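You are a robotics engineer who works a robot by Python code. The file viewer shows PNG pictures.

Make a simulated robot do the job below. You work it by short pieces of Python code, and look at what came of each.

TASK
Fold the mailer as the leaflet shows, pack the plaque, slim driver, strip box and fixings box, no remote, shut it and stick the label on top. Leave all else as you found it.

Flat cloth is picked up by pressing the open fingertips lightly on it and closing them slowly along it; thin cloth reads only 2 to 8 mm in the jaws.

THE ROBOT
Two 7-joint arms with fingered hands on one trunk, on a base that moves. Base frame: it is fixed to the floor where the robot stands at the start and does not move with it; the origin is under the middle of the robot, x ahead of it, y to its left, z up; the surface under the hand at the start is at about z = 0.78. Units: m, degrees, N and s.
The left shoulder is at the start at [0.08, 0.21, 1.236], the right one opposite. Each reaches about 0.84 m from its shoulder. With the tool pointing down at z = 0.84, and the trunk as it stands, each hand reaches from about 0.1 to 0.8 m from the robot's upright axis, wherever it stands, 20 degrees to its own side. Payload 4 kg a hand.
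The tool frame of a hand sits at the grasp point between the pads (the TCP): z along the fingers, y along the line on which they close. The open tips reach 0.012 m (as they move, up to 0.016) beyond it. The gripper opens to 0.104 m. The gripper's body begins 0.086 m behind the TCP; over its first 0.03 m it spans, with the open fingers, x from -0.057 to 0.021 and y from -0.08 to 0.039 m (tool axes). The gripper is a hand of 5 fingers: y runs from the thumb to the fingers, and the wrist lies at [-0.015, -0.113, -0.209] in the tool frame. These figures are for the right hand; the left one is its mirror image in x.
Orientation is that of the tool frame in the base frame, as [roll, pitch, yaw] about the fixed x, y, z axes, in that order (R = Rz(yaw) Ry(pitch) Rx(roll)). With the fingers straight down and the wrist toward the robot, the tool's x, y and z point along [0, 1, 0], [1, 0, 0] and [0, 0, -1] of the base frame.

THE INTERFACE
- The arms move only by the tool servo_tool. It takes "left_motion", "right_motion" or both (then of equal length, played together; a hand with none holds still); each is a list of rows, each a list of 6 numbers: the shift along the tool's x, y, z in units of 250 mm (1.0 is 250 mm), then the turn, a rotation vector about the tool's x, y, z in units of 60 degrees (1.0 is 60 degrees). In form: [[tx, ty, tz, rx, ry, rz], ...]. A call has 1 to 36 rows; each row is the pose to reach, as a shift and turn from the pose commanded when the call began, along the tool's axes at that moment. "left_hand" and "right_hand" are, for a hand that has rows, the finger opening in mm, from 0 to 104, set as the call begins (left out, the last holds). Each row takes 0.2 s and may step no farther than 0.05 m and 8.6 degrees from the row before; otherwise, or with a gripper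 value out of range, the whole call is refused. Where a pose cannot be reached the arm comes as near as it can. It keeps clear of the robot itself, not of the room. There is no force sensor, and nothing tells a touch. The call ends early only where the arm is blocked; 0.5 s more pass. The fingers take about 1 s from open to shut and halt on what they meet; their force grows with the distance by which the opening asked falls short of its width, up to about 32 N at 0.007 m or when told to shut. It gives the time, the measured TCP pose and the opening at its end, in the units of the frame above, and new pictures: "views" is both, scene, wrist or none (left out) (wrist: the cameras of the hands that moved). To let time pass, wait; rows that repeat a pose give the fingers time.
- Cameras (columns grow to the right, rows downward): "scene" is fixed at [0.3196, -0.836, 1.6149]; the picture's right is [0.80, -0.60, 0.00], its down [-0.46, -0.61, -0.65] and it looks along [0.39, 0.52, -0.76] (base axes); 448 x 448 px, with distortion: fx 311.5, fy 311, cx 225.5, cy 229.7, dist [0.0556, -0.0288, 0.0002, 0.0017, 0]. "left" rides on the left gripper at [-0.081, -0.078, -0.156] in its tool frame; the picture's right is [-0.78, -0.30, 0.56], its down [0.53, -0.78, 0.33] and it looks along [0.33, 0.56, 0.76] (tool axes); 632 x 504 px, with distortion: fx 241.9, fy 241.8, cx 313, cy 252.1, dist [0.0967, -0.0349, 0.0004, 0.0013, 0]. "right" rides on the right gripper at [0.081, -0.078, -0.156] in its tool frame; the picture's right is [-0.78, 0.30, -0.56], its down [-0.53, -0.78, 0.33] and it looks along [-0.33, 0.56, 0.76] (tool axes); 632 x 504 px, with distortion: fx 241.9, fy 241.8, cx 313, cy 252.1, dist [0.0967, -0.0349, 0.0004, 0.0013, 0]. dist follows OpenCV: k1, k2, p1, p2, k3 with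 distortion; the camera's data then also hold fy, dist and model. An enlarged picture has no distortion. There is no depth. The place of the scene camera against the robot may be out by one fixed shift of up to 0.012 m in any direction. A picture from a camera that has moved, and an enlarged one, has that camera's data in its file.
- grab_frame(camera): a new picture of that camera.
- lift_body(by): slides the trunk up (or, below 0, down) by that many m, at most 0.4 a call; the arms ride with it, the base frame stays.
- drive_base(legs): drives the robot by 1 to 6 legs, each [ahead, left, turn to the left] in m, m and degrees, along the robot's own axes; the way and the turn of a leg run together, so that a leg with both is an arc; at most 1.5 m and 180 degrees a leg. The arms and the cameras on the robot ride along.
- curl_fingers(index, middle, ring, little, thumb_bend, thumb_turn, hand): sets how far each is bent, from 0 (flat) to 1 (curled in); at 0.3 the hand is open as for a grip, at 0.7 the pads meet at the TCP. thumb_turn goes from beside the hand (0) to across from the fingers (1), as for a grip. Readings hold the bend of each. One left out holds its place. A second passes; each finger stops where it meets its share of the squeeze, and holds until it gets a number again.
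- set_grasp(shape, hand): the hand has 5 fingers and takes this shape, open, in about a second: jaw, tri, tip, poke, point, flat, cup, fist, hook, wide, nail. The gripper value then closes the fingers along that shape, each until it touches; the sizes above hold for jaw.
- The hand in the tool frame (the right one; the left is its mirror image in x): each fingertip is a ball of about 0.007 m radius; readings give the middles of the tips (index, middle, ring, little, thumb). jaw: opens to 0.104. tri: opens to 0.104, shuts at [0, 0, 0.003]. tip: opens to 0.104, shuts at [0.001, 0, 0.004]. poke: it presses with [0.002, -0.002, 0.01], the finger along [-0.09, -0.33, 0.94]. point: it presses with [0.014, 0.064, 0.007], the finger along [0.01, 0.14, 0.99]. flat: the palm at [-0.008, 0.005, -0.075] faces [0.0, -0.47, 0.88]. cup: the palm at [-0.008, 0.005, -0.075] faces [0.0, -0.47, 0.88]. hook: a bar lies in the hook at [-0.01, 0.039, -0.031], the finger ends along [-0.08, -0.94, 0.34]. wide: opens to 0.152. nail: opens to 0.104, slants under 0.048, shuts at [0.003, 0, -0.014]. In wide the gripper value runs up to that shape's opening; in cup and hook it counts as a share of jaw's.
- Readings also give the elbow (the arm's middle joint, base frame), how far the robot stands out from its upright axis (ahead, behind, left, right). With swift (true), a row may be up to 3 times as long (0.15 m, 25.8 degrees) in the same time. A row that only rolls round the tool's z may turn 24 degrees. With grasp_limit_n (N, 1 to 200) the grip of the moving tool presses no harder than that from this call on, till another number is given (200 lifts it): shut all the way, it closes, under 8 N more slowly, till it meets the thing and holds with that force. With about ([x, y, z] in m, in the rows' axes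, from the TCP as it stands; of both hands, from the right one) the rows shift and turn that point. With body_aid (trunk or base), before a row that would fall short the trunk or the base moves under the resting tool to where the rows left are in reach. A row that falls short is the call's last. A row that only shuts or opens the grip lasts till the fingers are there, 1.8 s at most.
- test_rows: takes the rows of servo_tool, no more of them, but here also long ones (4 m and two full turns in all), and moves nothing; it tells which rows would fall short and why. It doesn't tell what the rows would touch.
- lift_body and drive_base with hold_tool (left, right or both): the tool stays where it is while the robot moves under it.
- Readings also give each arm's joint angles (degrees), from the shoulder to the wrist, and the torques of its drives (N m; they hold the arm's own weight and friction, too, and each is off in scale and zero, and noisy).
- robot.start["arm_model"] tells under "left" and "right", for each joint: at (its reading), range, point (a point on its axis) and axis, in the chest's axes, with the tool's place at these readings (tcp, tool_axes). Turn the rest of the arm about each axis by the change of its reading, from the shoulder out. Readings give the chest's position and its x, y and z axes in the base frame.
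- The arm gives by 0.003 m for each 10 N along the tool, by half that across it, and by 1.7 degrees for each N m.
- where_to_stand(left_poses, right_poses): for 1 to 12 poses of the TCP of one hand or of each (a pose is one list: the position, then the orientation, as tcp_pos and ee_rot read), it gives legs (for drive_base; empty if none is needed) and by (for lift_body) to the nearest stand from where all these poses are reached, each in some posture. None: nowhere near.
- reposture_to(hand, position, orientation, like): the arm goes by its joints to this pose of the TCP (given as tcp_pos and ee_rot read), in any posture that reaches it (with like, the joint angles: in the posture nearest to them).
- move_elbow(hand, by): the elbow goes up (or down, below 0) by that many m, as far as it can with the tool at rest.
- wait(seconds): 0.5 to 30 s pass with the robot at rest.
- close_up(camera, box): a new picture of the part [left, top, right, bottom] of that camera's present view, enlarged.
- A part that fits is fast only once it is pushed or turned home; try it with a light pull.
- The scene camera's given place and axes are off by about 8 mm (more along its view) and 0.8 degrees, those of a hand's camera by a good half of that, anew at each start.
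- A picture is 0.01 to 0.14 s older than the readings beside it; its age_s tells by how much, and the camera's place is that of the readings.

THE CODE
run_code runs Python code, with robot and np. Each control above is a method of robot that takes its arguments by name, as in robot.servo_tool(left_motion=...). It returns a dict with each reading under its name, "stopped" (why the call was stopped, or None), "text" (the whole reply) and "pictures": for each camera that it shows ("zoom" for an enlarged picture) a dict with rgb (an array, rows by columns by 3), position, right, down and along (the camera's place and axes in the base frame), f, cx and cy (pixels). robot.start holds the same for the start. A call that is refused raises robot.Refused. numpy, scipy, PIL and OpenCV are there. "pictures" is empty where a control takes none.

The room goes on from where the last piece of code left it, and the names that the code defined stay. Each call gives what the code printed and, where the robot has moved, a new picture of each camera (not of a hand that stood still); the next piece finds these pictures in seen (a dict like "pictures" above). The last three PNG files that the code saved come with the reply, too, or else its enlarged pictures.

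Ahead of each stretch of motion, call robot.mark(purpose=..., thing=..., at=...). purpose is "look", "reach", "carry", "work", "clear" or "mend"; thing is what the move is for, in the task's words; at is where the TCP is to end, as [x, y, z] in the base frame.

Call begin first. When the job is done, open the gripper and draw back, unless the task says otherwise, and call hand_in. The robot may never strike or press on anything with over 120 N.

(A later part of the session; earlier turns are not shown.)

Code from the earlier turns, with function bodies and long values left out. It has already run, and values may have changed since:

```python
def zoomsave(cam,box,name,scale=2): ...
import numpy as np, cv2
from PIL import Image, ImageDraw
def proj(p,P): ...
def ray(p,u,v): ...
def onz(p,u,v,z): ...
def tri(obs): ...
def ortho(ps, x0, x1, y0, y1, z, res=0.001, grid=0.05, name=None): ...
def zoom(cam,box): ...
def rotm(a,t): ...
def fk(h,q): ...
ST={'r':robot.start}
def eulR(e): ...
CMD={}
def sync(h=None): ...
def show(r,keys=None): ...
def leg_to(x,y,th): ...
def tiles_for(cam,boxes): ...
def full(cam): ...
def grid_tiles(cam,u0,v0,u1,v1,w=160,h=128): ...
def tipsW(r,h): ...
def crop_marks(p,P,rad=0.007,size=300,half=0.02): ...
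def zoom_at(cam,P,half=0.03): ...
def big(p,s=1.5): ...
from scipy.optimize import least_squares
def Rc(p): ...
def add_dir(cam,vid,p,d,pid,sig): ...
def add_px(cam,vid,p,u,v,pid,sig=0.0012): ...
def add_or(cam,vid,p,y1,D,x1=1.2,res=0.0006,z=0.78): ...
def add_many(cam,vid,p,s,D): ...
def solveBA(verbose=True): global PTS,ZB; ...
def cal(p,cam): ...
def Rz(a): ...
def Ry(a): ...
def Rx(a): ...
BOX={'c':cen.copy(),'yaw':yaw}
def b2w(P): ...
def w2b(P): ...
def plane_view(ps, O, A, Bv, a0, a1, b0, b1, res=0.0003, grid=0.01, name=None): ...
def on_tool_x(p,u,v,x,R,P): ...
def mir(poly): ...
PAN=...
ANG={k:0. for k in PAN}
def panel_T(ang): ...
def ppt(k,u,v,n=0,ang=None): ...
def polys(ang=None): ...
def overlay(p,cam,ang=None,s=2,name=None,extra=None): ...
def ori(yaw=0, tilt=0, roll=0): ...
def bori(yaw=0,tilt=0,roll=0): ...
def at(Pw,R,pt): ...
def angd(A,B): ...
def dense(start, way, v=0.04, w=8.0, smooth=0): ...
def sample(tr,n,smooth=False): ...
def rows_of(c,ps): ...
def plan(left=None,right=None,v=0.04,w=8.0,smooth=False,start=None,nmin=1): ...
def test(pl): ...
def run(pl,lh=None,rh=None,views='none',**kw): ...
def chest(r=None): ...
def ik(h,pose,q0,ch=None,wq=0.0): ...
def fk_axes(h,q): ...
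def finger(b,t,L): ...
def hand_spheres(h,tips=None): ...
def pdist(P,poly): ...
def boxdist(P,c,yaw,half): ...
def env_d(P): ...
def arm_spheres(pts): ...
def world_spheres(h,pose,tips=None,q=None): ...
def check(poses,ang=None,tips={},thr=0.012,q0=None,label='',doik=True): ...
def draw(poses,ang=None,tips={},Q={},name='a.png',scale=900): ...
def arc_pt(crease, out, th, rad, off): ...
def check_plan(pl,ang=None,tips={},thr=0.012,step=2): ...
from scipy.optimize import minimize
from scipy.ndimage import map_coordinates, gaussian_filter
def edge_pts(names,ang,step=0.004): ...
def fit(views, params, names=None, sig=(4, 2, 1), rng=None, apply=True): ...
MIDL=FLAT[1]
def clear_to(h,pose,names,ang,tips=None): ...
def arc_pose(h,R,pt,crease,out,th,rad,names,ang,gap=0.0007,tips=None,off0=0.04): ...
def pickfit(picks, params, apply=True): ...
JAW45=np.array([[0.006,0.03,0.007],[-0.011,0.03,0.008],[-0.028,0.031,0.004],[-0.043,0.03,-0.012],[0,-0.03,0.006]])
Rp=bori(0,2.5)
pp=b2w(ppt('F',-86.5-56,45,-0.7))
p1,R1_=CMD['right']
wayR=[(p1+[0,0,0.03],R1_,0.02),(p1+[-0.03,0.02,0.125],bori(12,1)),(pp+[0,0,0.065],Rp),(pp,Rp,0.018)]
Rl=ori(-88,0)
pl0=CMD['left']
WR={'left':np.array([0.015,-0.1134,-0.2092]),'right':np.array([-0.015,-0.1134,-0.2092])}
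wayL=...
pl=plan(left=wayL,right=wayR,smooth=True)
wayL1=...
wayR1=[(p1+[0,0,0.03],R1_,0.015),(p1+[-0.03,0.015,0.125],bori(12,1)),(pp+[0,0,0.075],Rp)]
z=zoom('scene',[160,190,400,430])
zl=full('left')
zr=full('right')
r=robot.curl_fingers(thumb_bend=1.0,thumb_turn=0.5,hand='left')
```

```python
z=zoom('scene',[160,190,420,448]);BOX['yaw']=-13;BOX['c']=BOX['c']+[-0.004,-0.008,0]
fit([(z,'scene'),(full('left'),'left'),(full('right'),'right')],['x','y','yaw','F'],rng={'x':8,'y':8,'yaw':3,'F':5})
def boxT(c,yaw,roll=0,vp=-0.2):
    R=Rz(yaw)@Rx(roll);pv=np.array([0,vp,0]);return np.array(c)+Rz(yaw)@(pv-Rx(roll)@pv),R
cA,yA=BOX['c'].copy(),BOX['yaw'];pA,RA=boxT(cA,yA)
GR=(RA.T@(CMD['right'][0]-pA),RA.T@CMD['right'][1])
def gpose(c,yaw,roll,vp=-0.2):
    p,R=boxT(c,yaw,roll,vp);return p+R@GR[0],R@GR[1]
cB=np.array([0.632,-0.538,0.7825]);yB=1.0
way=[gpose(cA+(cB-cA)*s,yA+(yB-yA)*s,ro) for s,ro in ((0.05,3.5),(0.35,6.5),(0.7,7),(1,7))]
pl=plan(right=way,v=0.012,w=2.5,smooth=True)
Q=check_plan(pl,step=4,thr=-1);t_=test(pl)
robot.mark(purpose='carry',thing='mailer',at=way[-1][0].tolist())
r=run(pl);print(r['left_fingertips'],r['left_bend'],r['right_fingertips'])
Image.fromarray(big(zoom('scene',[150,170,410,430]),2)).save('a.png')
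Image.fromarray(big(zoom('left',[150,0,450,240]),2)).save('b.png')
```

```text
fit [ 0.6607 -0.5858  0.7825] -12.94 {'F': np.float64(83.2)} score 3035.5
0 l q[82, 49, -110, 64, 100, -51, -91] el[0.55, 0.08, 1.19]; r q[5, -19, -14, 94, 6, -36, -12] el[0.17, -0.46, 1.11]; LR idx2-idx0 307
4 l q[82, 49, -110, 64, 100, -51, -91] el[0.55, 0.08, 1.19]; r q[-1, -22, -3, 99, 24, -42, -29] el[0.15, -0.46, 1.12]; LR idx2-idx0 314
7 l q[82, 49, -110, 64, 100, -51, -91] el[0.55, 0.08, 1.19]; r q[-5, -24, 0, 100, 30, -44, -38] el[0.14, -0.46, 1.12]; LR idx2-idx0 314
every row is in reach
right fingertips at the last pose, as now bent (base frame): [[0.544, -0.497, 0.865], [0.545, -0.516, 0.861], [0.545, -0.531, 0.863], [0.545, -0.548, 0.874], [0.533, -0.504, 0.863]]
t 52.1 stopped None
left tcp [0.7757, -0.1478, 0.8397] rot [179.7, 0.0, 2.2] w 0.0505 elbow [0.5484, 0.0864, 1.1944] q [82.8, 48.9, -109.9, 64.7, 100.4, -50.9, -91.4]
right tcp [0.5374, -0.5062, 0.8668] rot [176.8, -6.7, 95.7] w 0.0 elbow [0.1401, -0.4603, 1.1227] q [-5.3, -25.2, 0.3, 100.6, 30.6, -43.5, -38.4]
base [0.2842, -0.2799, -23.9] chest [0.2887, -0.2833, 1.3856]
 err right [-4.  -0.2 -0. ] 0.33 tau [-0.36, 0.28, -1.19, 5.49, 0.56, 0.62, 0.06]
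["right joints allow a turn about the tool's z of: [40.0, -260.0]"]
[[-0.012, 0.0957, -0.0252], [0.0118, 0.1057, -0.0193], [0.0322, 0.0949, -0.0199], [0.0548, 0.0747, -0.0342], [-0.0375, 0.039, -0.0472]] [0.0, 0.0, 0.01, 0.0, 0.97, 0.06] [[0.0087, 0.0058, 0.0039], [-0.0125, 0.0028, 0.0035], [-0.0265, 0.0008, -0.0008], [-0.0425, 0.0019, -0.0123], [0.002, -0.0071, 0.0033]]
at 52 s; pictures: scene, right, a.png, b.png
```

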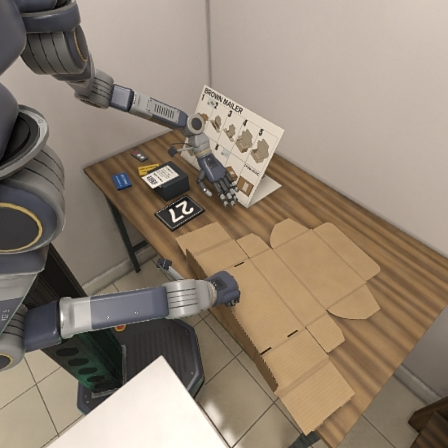

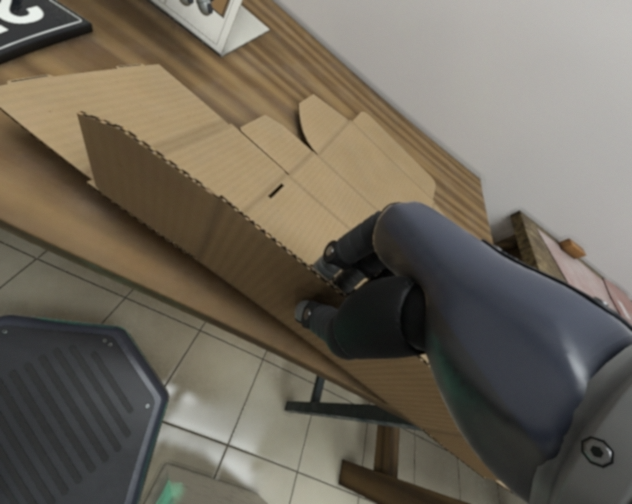

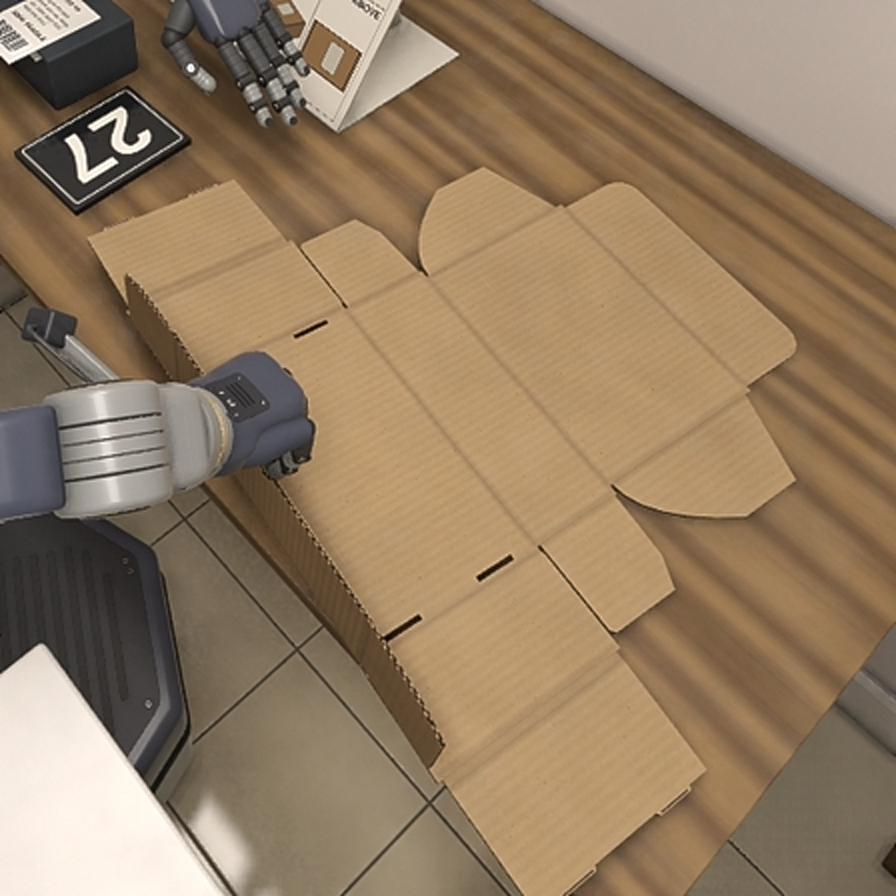

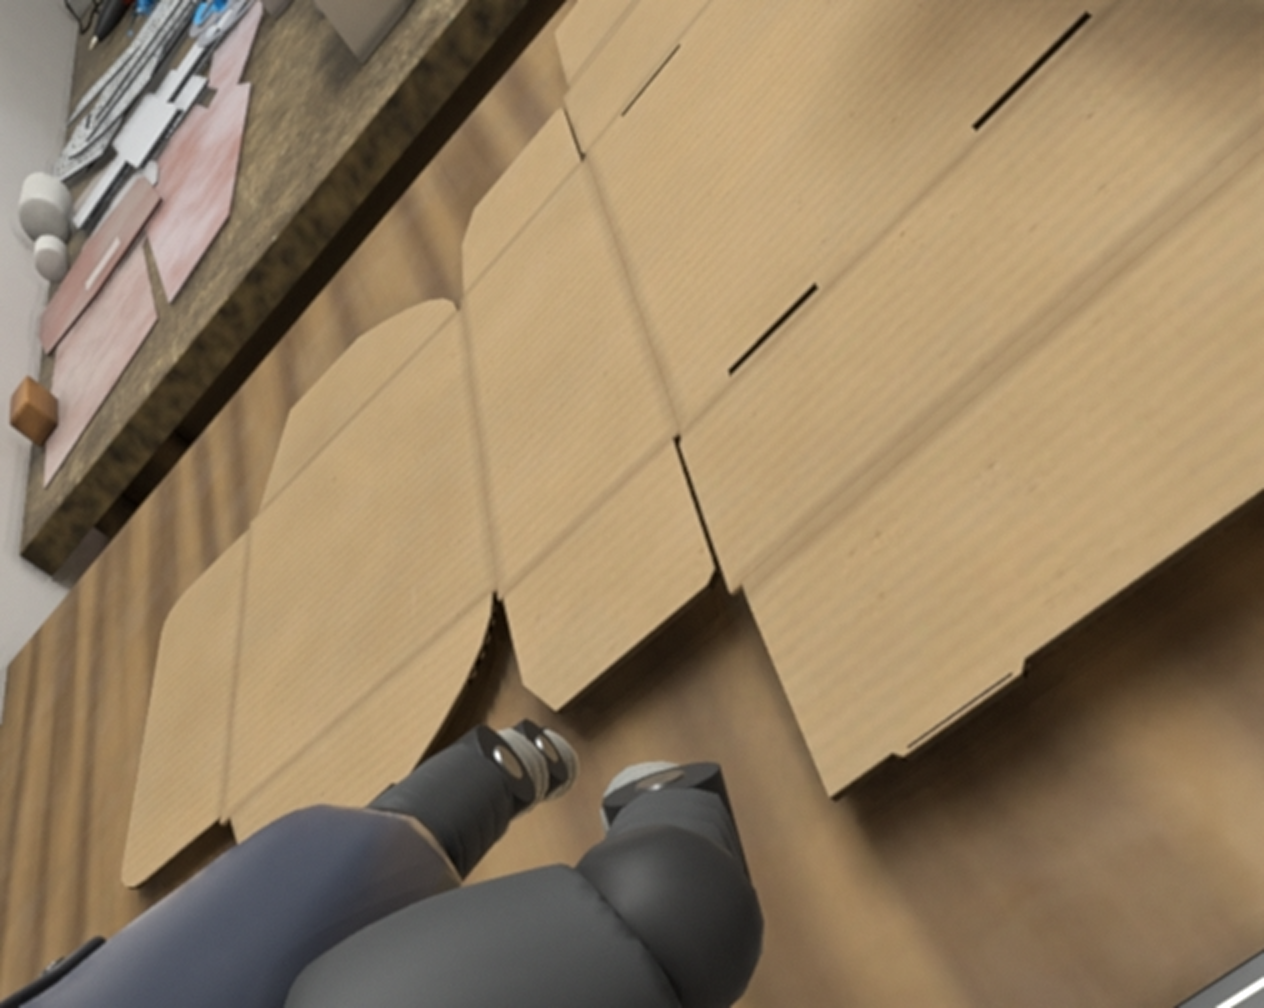

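```python
BOX['roll']=0.;BOX['pitch']=0.
def boxR(b=None):
    b=b or BOX;return Rz(b['yaw'])@Ry(b.get('pitch',0))@Rx(b.get('roll',0))
def b2w(P): return BOX['c']+np.asarray(P,float)@boxR().T
def w2b(P): return (np.asarray(P,float)-BOX['c'])@boxR()
def _un(params,x,ks=1,ka=1):
    b={**BOX,'c':BOX['c'].copy()};ang=dict(ANG)
    for k,v in zip(params,x):
        if k in ('x','y','z'): b['c']['xyz'.index(k)]+=v/1e3
        elif k in ('yaw','roll','pitch'): b[k]+=v/ks
        else: ang[k]+=v/ka
    return b,ang
def _rep(t,b,ang,params,ex): print(t,b['c'],{k:round(float(b[k]),2) for k in ('yaw','roll','pitch')},{k:round(float(ang[k]),1) for k in params if k in ang},ex)
def pickfit(picks,params,apply=True,prior=0.003):
    def f(x):
        b,ang=_un(params,x);T=panel_T(ang);o=[]
        for p,cam,s,px,k,u,v in picks:
            q=cal(p,cam);P=b['c']+boxR(b)@(T[k][0]@np.array([u,v,0])/1e3+T[k][1]);d=ray(q,(px[0]+.5)/s-.5,(px[1]+.5)/s-.5)
            o+=list(np.cross(d,P-q['position'])*1000)
        return np.r_[o,np.array(x)*prior]
    s=least_squares(f,np.zeros(len(params)));b,ang=_un(params,s.x)
    _rep('pick',b,ang,params,np.linalg.norm(s.fun[:3*len(picks)].reshape(-1,3),axis=1).round(1))
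    if apply: BOX.update(b);ANG.update(ang)
def fit(views,params,names=None,sig=(4,2,1),rng=None,apply=True):
    names=names or list(PAN);G={}
    for i,(p,c) in enumerate(views):
        g=np.log(p['rgb'].astype(float).mean(2)+20);gx=gaussian_filter(g,0.8,order=(0,1));gy=gaussian_filter(g,0.8,order=(1,0))
        m=np.hypot(gx,gy)+1e-9;w=np.tanh(m/0.02)/m**2
        for s in sig: G[i,s]=[gaussian_filter(a*w,s) for a in (gx*gx,gx*gy,gy*gy)]
    qs=[cal(p,c) for p,c in views]
    def score(x,s):
        b,ang=_un(params,x,4,2);P,D=edge_pts(names,ang);Rb=boxR(b);P=b['c']+P@Rb.T;D=D@Rb.T;t=0
        for i,q in enumerate(qs):
            uv,z=proj(q,P);uv2,_=proj(q,P+D*0.001);d=uv2-uv;L=np.linalg.norm(d,axis=1);d/=L[:,None]+1e-12
            a,b_,c_=[map_coordinates(A,[uv[:,1],uv[:,0]],order=1) for A in G[i,s]]
            dd=P-q['position'];ok=(z>0.03)&(np.hypot(dd@q['right'],dd@q['down'])<1.7*z)
            ok=ok*np.minimum(1,L*np.abs(z)/q['f']/0.001)
            t+=(ok*((a-c_)*(d[:,1]**2-d[:,0]**2)-4*b_*d[:,0]*d[:,1])).sum()
        return -t
    x=np.zeros(len(params))
    if rng:
        for rep in range(2):
            for j,k in enumerate(params):
                if k in rng:
                    sc_=1 if k in ('x','y','z') else (4 if k in ('yaw','roll','pitch') else 2);cand=np.arange(-rng[k]*sc_,rng[k]*sc_+.1,2.)
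                    vals=[score(np.r_[x[:j],v,x[j+1:]],sig[0]) for v in cand];x[j]=cand[np.argmin(vals)]
    for s in sig:
        x=minimize(score,x,args=(s,),method='Nelder-Mead',options=dict(initial_simplex=np.vstack([x,x+np.eye(len(x))*s*0.8]),xatol=0.05,fatol=0.01,maxfev=200*len(x))).x
    b,ang=_un(params,x,4,2);_rep('fit',b,ang,params,round(-score(x,sig[-1]),1))
    if apply: BOX.update(b);ANG.update(ang)
zs=zoom('scene',[150,170,410,430]);zl=zoom('left',[150,0,450,240]);zr=full('right')
pk=[(zs,'scene',2,(311,329),'base',46,127),(zs,'scene',2,(495,568),'base',46,-127),(zs,'scene',2,(403,627),'base',-46,-127),(zs,'scene',2,(357,220),'eBL',157,212.6),(zs,'scene',2,(484,167),'wL',310,201.3),(zs,'scene',2,(795,480),'wR',310,-201.3),(zs,'scene',2,(675,590),'eBR',157,-212.6),(zs,'scene',2,(234,180),'iL',81,314.5),(zs,'scene',2,(88,238),'iL',-81,314.5),(zs,'scene',2,(705,772),'iR',81,-314.5),(zs,'scene',2,(444,745),'eFR',-157,-212.6),(zs,'scene',2,(128,277),'eFL',-157,212.6),
(zl,'left',2,(773,330),'base',46,127),(zl,'left',2,(1032,71),'base',-46,127),(zl,'left',2,(651,80),'base',46,-127),(zl,'left',2,(556,710),'eBL',157,212.6),(zl,'left',2,(832,797),'iL',81,314.5),(zl,'left',2,(498,596),'B',174.8,127),
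(zr,'right',1,(276,191),'base',46,127),(zr,'right',1,(264,116),'eBL',157,212.6),(zr,'right',1,(159,65),'iL',81,314.5),(zr,'right',1,(314,95),'wL',310,201.3),(zr,'right',1,(79,113),'eFL',-157,212.6)]
BOX['c']=cB.copy();BOX['yaw']=-5
pickfit(pk,['x','y','z','yaw','roll','pitch','F','B','lid','oL','oR','eBL'],prior=0.05)
print('ear',b2w(ppt('eBL',157,212.6)),b2w(ppt('eBL',94,212.6)),b2w(ppt('B',170,130)),b2w(ppt('wL',249,201)),b2w(ppt('B',170,-130)))
overlay(zs,'scene',name='a.png');overlay(zr,'right',name='b.png')
```

```text
pick [ 0.6214 -0.5534  0.8034] {'yaw': -4.61, 'roll': 2.08, 'pitch': 5.03} {'F': 82.6, 'B': 1.0, 'lid': 3.6, 'oL': -0.3, 'oR': -2.1, 'eBL': -0.2} [0.9 1.  1.1 0.8 0.3 1.  0.7 1.2 0.5 0.9 0.7 2.7 0.5 1.  0.4 1.2 0.1 1.3 0.4 1.8 0.1 1.3 0.3]
ear [ 0.7951 -0.3543  0.7983] [ 0.7325 -0.3492  0.8027] [ 0.8011 -0.4376  0.7947] [ 0.8857 -0.3735  0.7963] [ 0.7795 -0.6965  0.7853]
at 52 s; pictures: a.png, b.png
```

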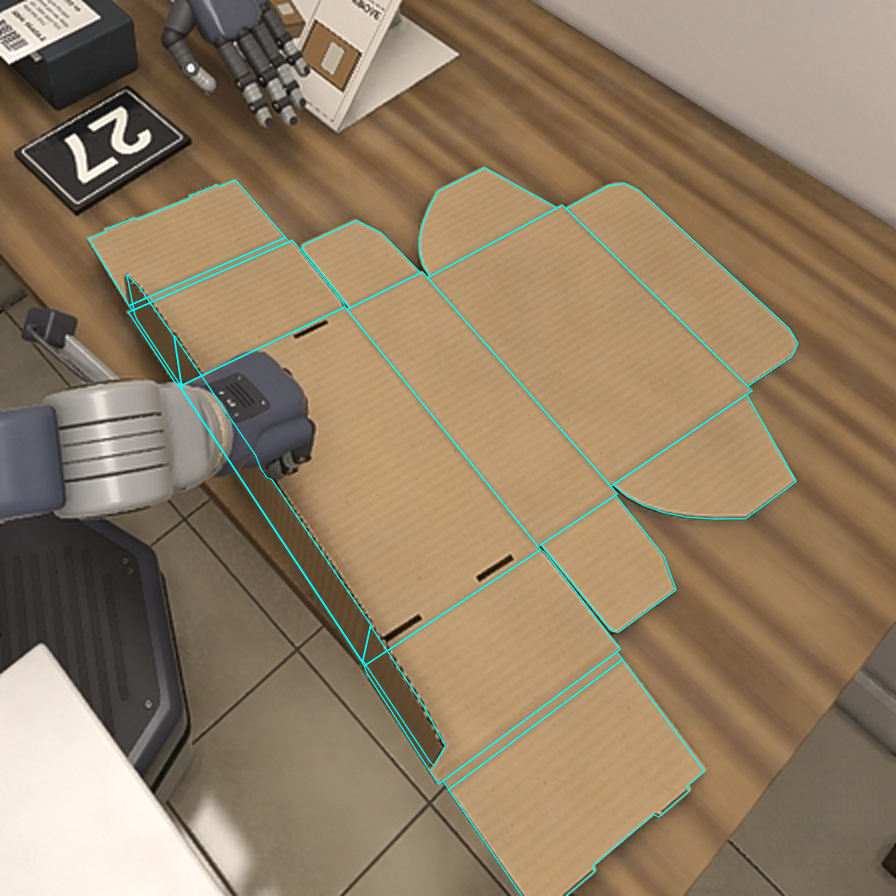

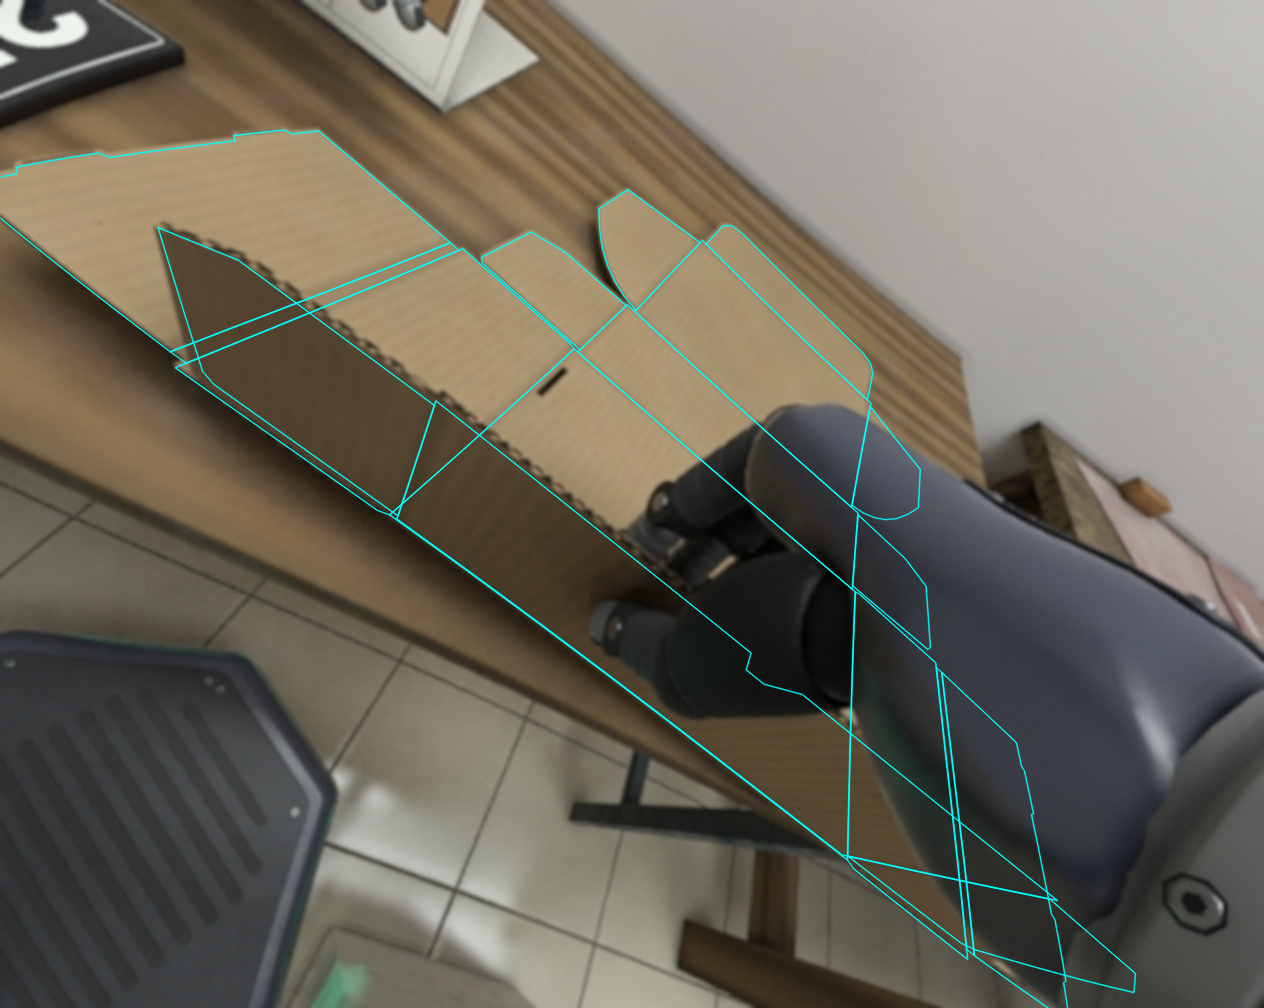

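```python
r=robot.curl_fingers(thumb_bend=1.0,thumb_turn=1.0,hand='left');ST['r']=r
print(r['left_fingertips'],r['left_bend'])
p1,R1_=CMD['right'];R2_=Rz(2)@Rx(5)@R1_
tgt=(p1+[0.006,0,0.022],R2_)
robot.mark(purpose='work',thing='mailer',at=tgt[0].tolist())
r=run(plan(right=[tgt],v=0.008,w=2));print(r['left_fingertips'],r['left_bend'])
BOX['c']=BOX['c']+[0.005,0,0.016];BOX['roll']+=3;BOX['pitch']+=1
zs=zoom('scene',[150,170,410,430]);zl=full('left');zr=full('right')
fit([(zs,'scene'),(zl,'left'),(zr,'right')],['x','y','z','yaw','roll','pitch','F','B','lid','oR'],sig=(8,4,2,1),rng={'z':10,'roll':3,'pitch':3,'yaw':3,'y':10})
overlay(zs,'scene',name='a.png');overlay(zl,'left',name='b.png')
Image.fromarray(big(zoom('scene',[180,130,260,220]),2)).save('c.png')
print('ear',b2w(ppt('eBL',157,212.6)),b2w(ppt('eBL',94,212.6)),b2w(ppt('B',170,130)),b2w(ppt('wL',249,201)),b2w(ppt('B',170,-130)))
```

```text
[[-0.012, 0.0957, -0.0252], [0.0118, 0.1057, -0.0193], [0.0322, 0.0949, -0.0199], [0.0548, 0.0747, -0.0342], [-0.0385, 0.0412, -0.0468]] [0.0, 0.0, 0.01, 0.0, 0.99, 0.06]
t 55.2 stopped None
left tcp [0.7758, -0.1478, 0.8397] rot [179.7, 0.0, 2.2] w 0.0501 elbow [0.5484, 0.0864, 1.1944] q [82.8, 48.9, -109.9, 64.7, 100.4, -50.9, -91.4]
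right tcp [0.5476, -0.5047, 0.8885] rot [176.5, -11.7, 97.6] w 0.0 elbow [0.149, -0.4665, 1.1127] q [-6.0, -22.3, 4.1, 102.4, 36.5, -52.3, -40.0]
base [0.2842, -0.2799, -23.9] chest [0.289, -0.2834, 1.3856]
 err right [ 0.2  1.3 -0.3] 0.26 tau [-0.11, 0.78, -0.49, 5.33, 0.76, 0.65, -0.01]
["right joints allow a turn about the tool's z of: [160.0, -210.0]"]
[[-0.012, 0.0957, -0.0252], [0.0118, 0.1057, -0.0193], [0.0319, 0.0945, -0.0204], [0.0548, 0.0747, -0.0342], [-0.0371, 0.0405, -0.0478]] [0.0, 0.0, 0.01, 0.0, 0.99, 0.06]
fit [ 0.6264 -0.5523  0.8217] {'yaw': -5.18, 'roll': 4.94, 'pitch': 5.98} {'F': 85.8, 'B': -0.1, 'lid': 3.8, 'oR': -6.3} 2328.5
ear [ 0.8029 -0.3556  0.8232] [ 0.7405 -0.3499  0.8299] [ 0.8077 -0.4386  0.815 ] [ 0.8932 -0.3758  0.8176] [ 0.782  -0.6964  0.7927]
at 55 s; pictures: scene, right, a.png, b.png, c.png
```

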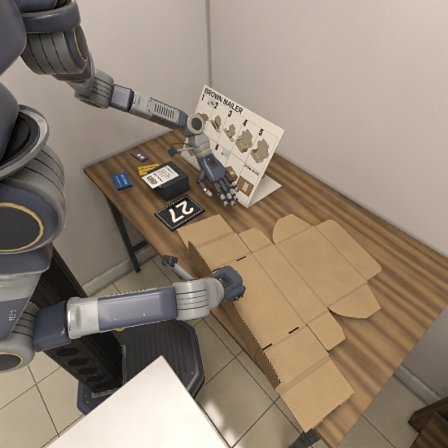

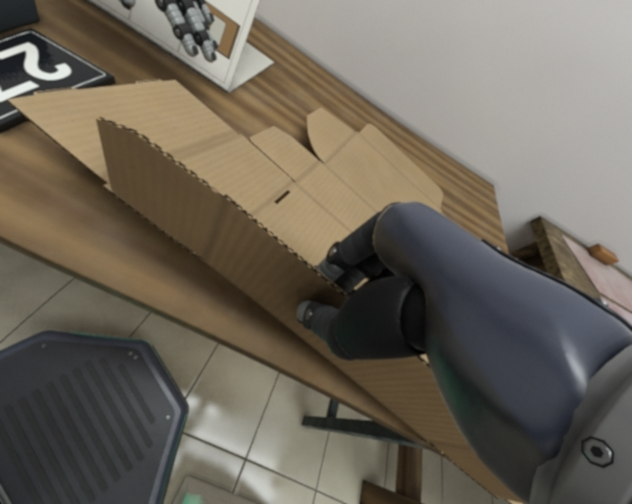

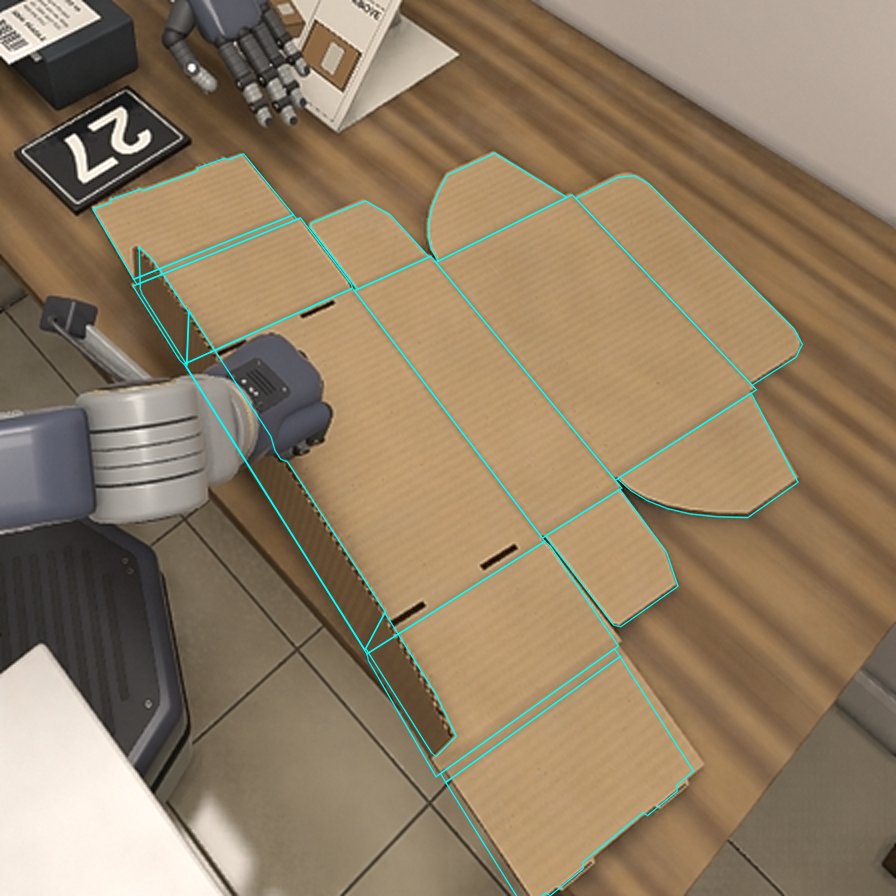

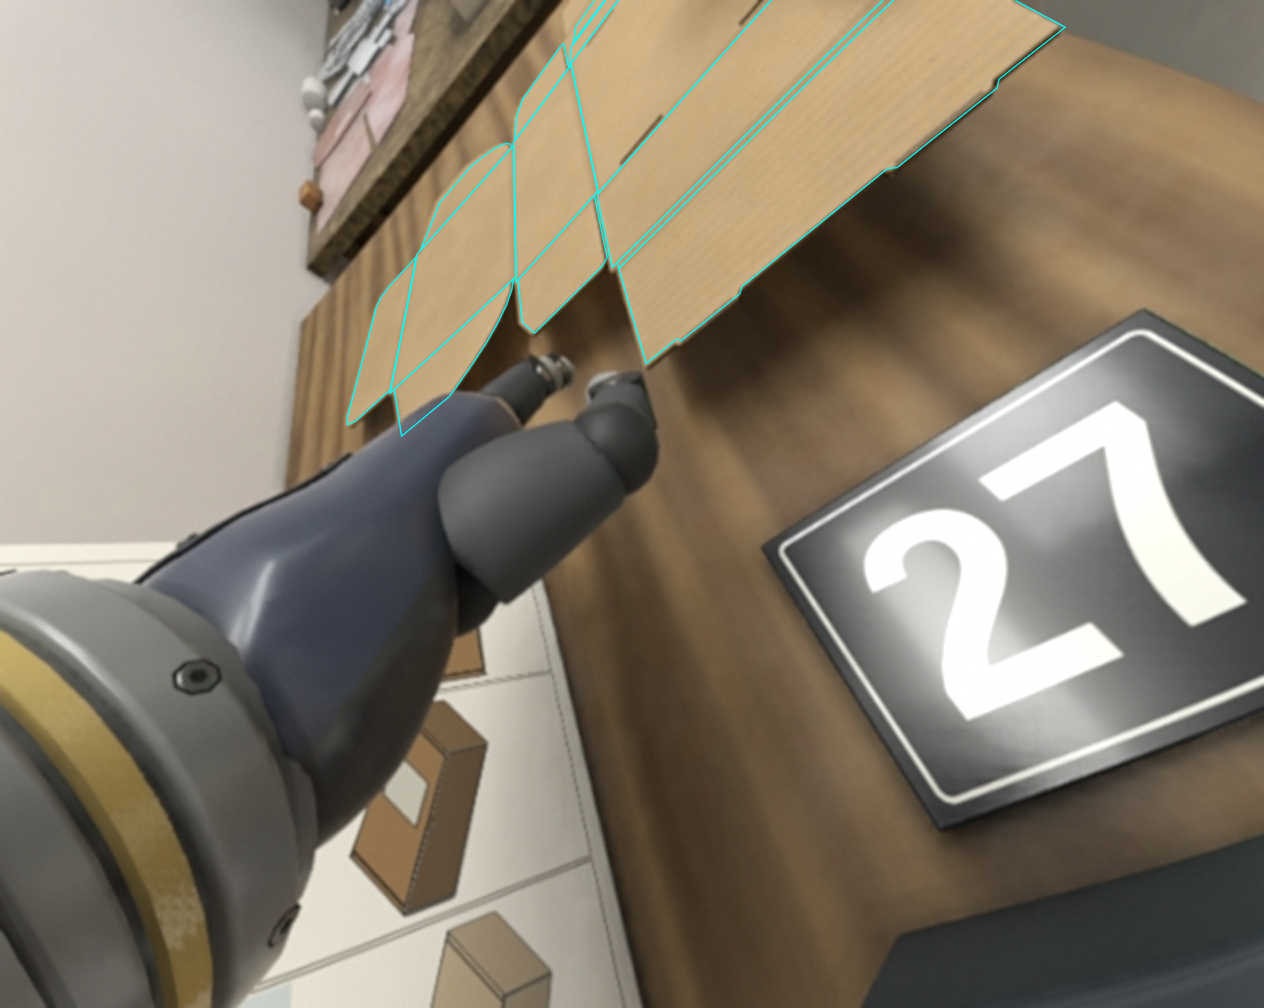

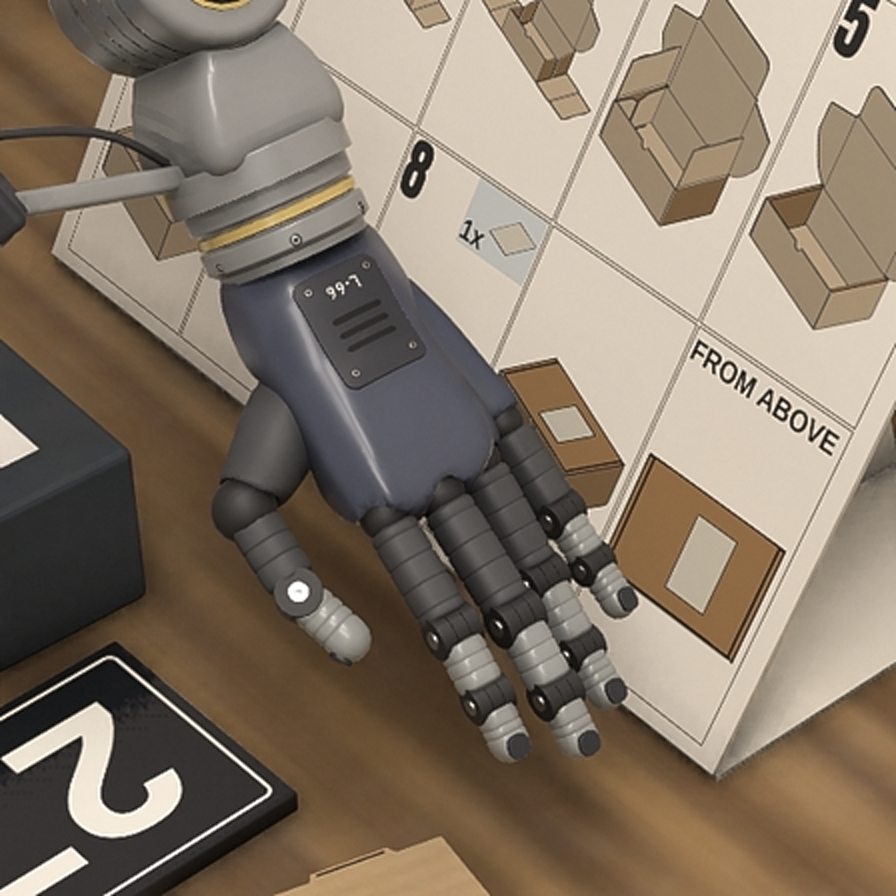

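```python
robot.mark(purpose='reach',thing='mailer back wall',at=[0.80,-0.35,0.79])
r=robot.curl_fingers(thumb_bend=0.6,thumb_turn=1.0,hand='left');ST['r']=r
print(r['left_fingertips'],r['left_bend'],r['time']);print([l for l in r['text'].split('\n') if l.split(':')[0] not in robot.start])
Image.fromarray(big(zoom('scene',[180,130,260,220]),2)).save('c.png')
```

```text
[[-0.012, 0.0957, -0.0252], [0.0118, 0.1057, -0.0193], [0.0319, 0.0945, -0.0204], [0.0548, 0.0747, -0.0342], [-0.074, -0.0148, -0.0227]] [0.0, 0.0, 0.01, 0.0, 0.61, 0.34] 56.5
[]
at 57 s; pictures: scene, left, c.png
```

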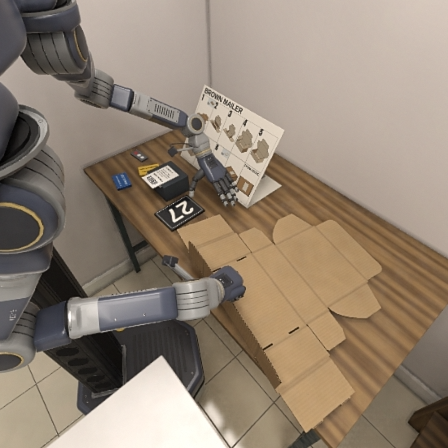

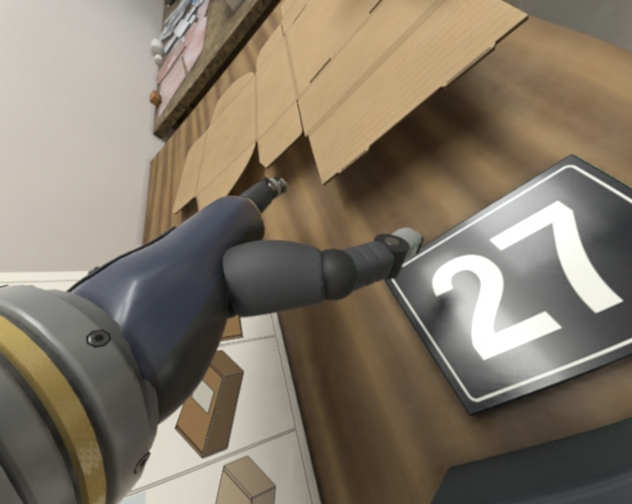

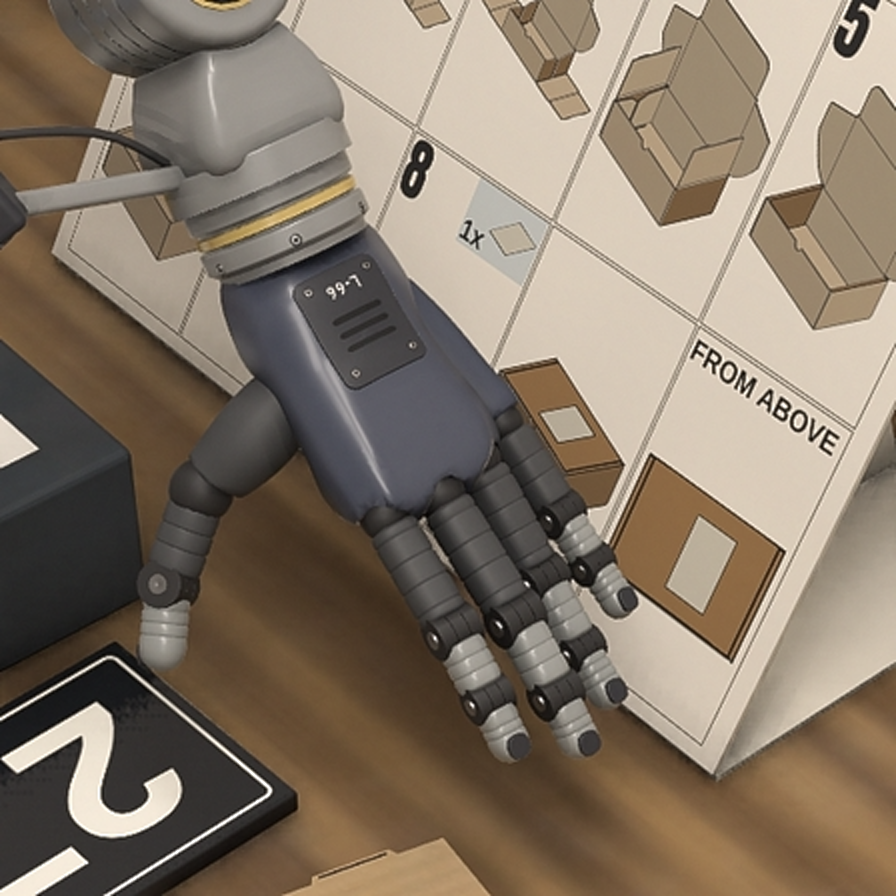

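```python
Image.fromarray(big(zoom('scene',[180,130,260,220]),1.5)).save('c.png')
r=robot.test_rows(left_motion=[[0,0,0,0,0,0]]);print(r['text'],tipsW(ST['r'],'left'))
```

```text
every row is in reach
left fingertips at the last pose, as now bent (base frame): [[0.766, -0.246, 0.866], [0.79, -0.255, 0.86], [0.81, -0.243, 0.862], [0.833, -0.222, 0.876], [0.7, -0.137, 0.864]] [[ 0.7675 -0.2439  0.8654]
 [ 0.7916 -0.253   0.8596]
 [ 0.8113 -0.241   0.8606]
 [ 0.8334 -0.2203  0.8743]
 [ 0.7013 -0.1358  0.8623]]
at 57 s; pictures: scene, c.png
```

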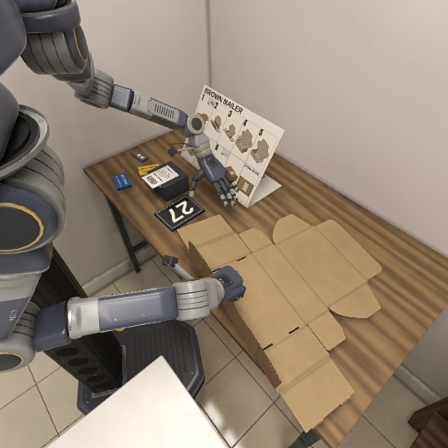

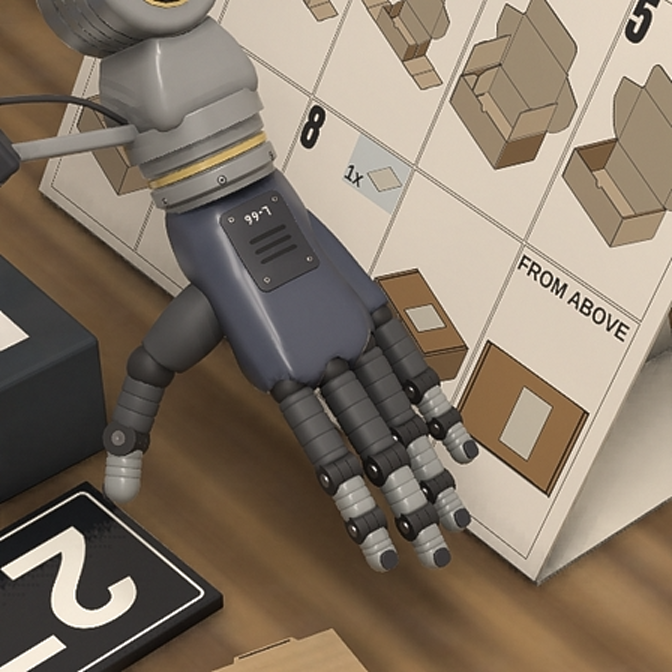

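```python
r=robot.set_grasp(shape='point',hand='left');ST['r']=r
print(r['left_fingertips'],r['left_bend']);POINT=np.array(r['left_fingertips'])
Image.fromarray(big(zoom('scene',[180,130,260,220]),1.5)).save('a.png')
r=robot.curl_fingers(index=0.0,middle=0.0,ring=0.0,little=0.0,hand='left');ST['r']=r
print(r['left_fingertips'],r['left_bend'])
Image.fromarray(big(zoom('scene',[180,130,260,220]),1.5)).save('b.png')
```

```text
[[-0.0132, 0.0669, -0.0025], [0.0101, -0.0084, -0.0553], [0.0241, -0.0115, -0.0573], [0.0374, -0.01, -0.0606], [-0.0181, 0.0259, -0.0211]] [0.26, 0.98, 0.96, 0.96, 0.92, 0.69]
[[-0.0124, 0.0962, -0.0248], [0.0097, 0.0087, -0.0203], [0.0272, 0.0056, -0.0239], [0.0404, 0.0026, -0.0359], [-0.0177, 0.0292, -0.0257]] [0.01, 0.77, 0.77, 0.79, 0.98, 0.87]
at 59 s; pictures: scene, left, a.png, b.png
```

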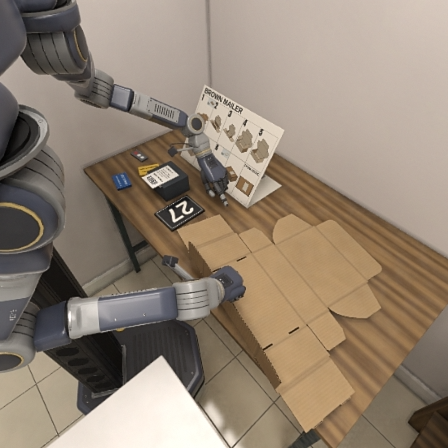

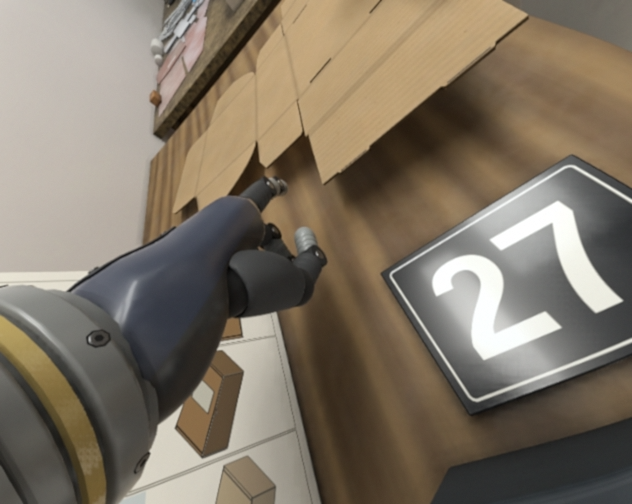

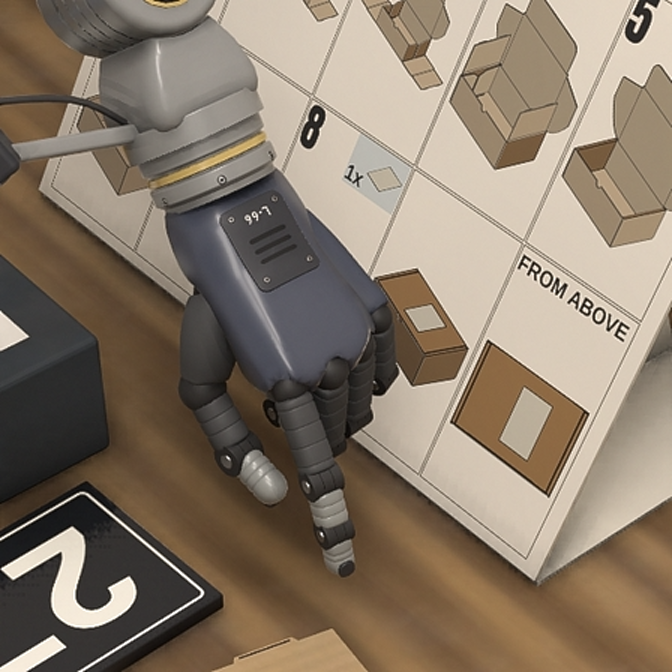

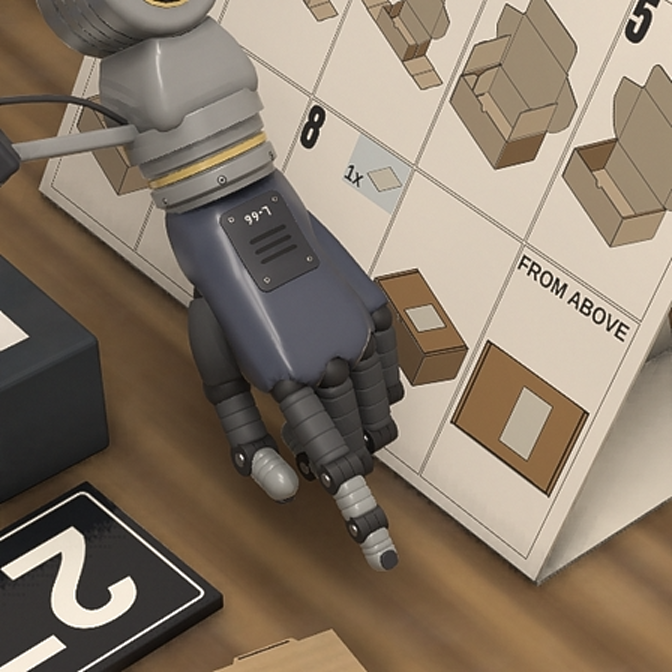

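```python
Image.fromarray(big(zoom('scene',[180,130,260,220]),1.5)).save('c.png')
r=robot.test_rows(left_motion=[[0,0,0,0,0,0]]);print(r['text'],tipsW(ST['r'],'left'))
Image.fromarray(big(zoom('right',[90,0,290,120]),1.5)).save('b.png')
```

```text
every row is in reach
left fingertips at the last pose, as now bent (base frame): [[0.766, -0.246, 0.866], [0.785, -0.158, 0.861], [0.802, -0.154, 0.865], [0.815, -0.15, 0.877], [0.758, -0.18, 0.867]] [[ 0.7671 -0.2444  0.865 ]
 [ 0.7858 -0.1561  0.86  ]
 [ 0.8032 -0.1523  0.8636]
 [ 0.8163 -0.1488  0.8756]
 [ 0.7592 -0.1776  0.8656]]
at 59 s; pictures: scene, c.png, b.png
```

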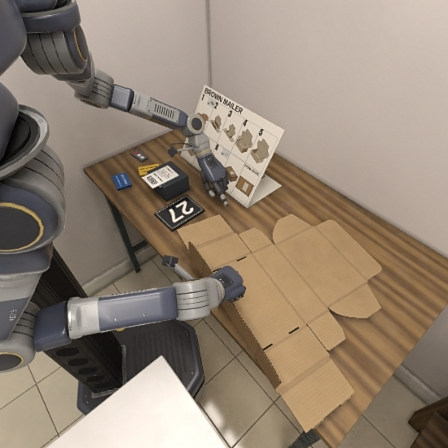

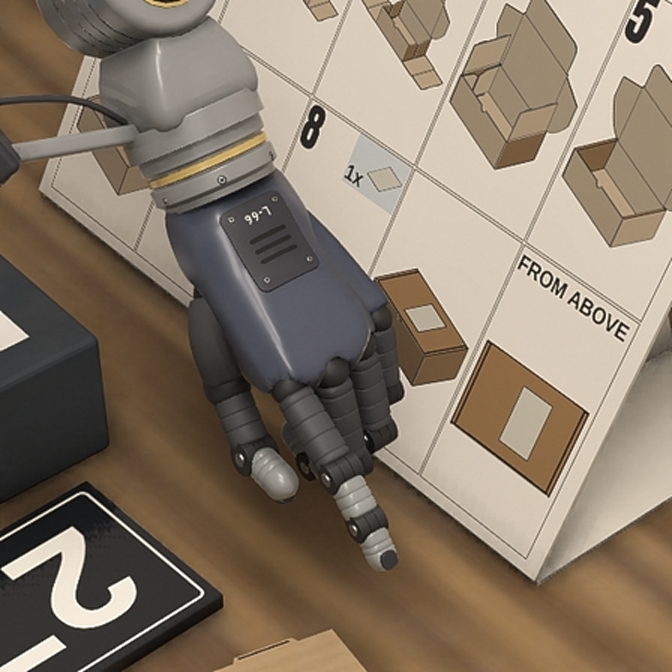

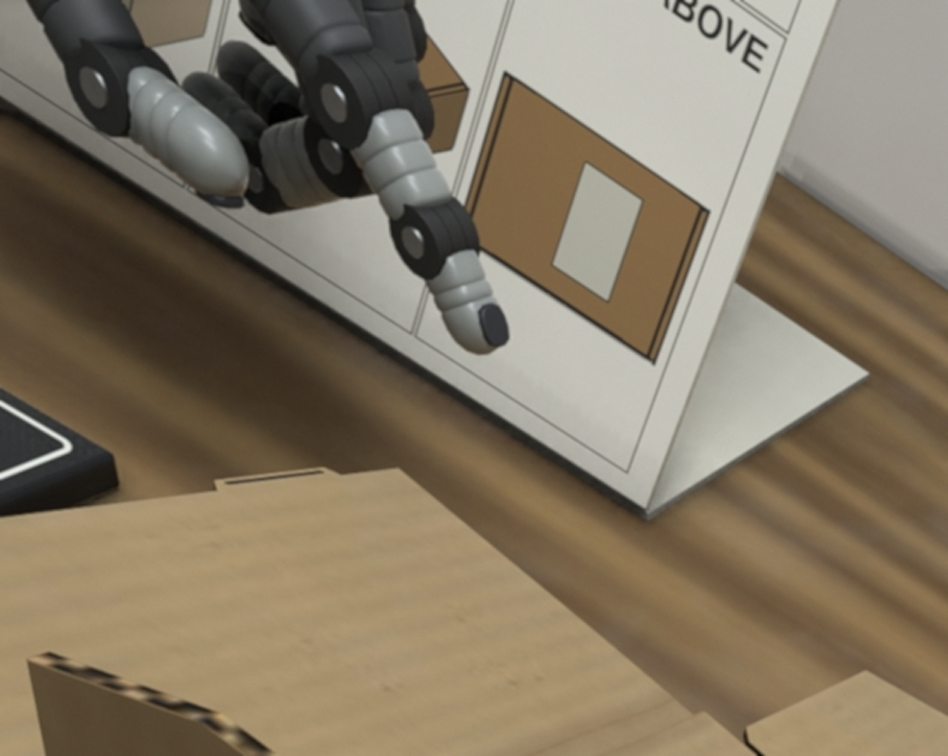

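```python
PT=np.array(ST['r']['left_fingertips']);IDX=PT[0]
LIFT={**BOX,'c':BOX['c'].copy()};ANGL=dict(ANG)
def setflat(c,yaw): BOX.update(c=np.array([c[0],c[1],0.7825]),yaw=yaw,roll=0.,pitch=0.)
def backpose(th,tl,rt,yaw=-88,vt=0.114,names=('B','lid','eBL','wL')):
    return arc_pose('left',bori(yaw,tl),IDX,[0.0865,vt,0],[1,0,0],th,rt,names,{'B':th,'lid':0},off0=0.035)
setflat([0.634,-0.552],-3);ANG.update(B=0,lid=0,oR=0,oL=0,eBL=0,F=87)
Q={}
for th,tl,rt in [(25,0,0.082),(35,0,0.078),(50,3,0.075),(65,8,0.074),(80,12,0.074),(95,14,0.075),(110,14,0.076),(125,10,0.074),(138,6,0.072)]:
    pose=backpose(th,tl,rt)
    Q=check({'left':pose},{'B':th},q0=Q,label='%d %s'%(th,(w2b(pose[0]+pose[1]@IDX)*1000).round()))
    if th==35: draw({'left':pose},{'B':th},Q=Q,name='a.png',scale=1200)
draw({'left':pose},{'B':th},Q=Q,name='b.png',scale=1200)
BOX.update(LIFT);ANG.update(ANGL)
```

```text
25 [185. 114. -17.] l q[8, 44, -71, 2, 123, -46, -113] el[0.65, -0.16, 1.17] FAIL 0.022; l.th1-table -17; l.palm-eBL 9; l.palm-wL 1
35 [179. 114.   3.] l q[17, 44, -78, 13, 118, -45, -104] el[0.65, -0.13, 1.17]; l.mid1-table -13; l.palm-wL 1
50 [160. 114.  36.] l q[33, 42, -87, 34, 110, -42, -93] el[0.64, -0.07, 1.16]; l.idx0-eBL 9; l.palm-wL 1
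65 [135. 114.  58.] l q[43, 39, -90, 44, 108, -41, -94] el[0.62, -0.04, 1.15]; l.idx1-B 7; l.idx1-eBL 4; l.idx1-lid 10; l.idx0-wL 1
80 [113. 114.  70.] l q[50, 35, -92, 50, 107, -42, -96] el[0.59, -0.03, 1.14]; l.idx1-B 4; l.th1-eBL 1; l.idx1-lid 8; l.idx0-wL 3
95 [ 96. 114.  75.] l q[56, 33, -94, 53, 106, -42, -98] el[0.57, -0.02, 1.13]; l.idx1-B 9; l.th1-eBL 1; l.idx1-lid 11; l.idx0-wL 10
110 [ 79. 114.  77.] l q[61, 32, -99, 57, 103, -41, -95] el[0.56, -0.01, 1.13]; l.th1-eBL 1
125 [ 60. 114.  71.] l q[64, 33, -107, 64, 96, -36, -85] el[0.56, 0.0, 1.14]; l.th1-eBL 1
138 [ 44. 114.  60.] l q[64, 36, -113, 67, 89, -32, -74] el[0.57, 0.01, 1.15]; l.idx2-B 11; l.th1-eBL 1
at 59 s; pictures: a.png, b.png
```

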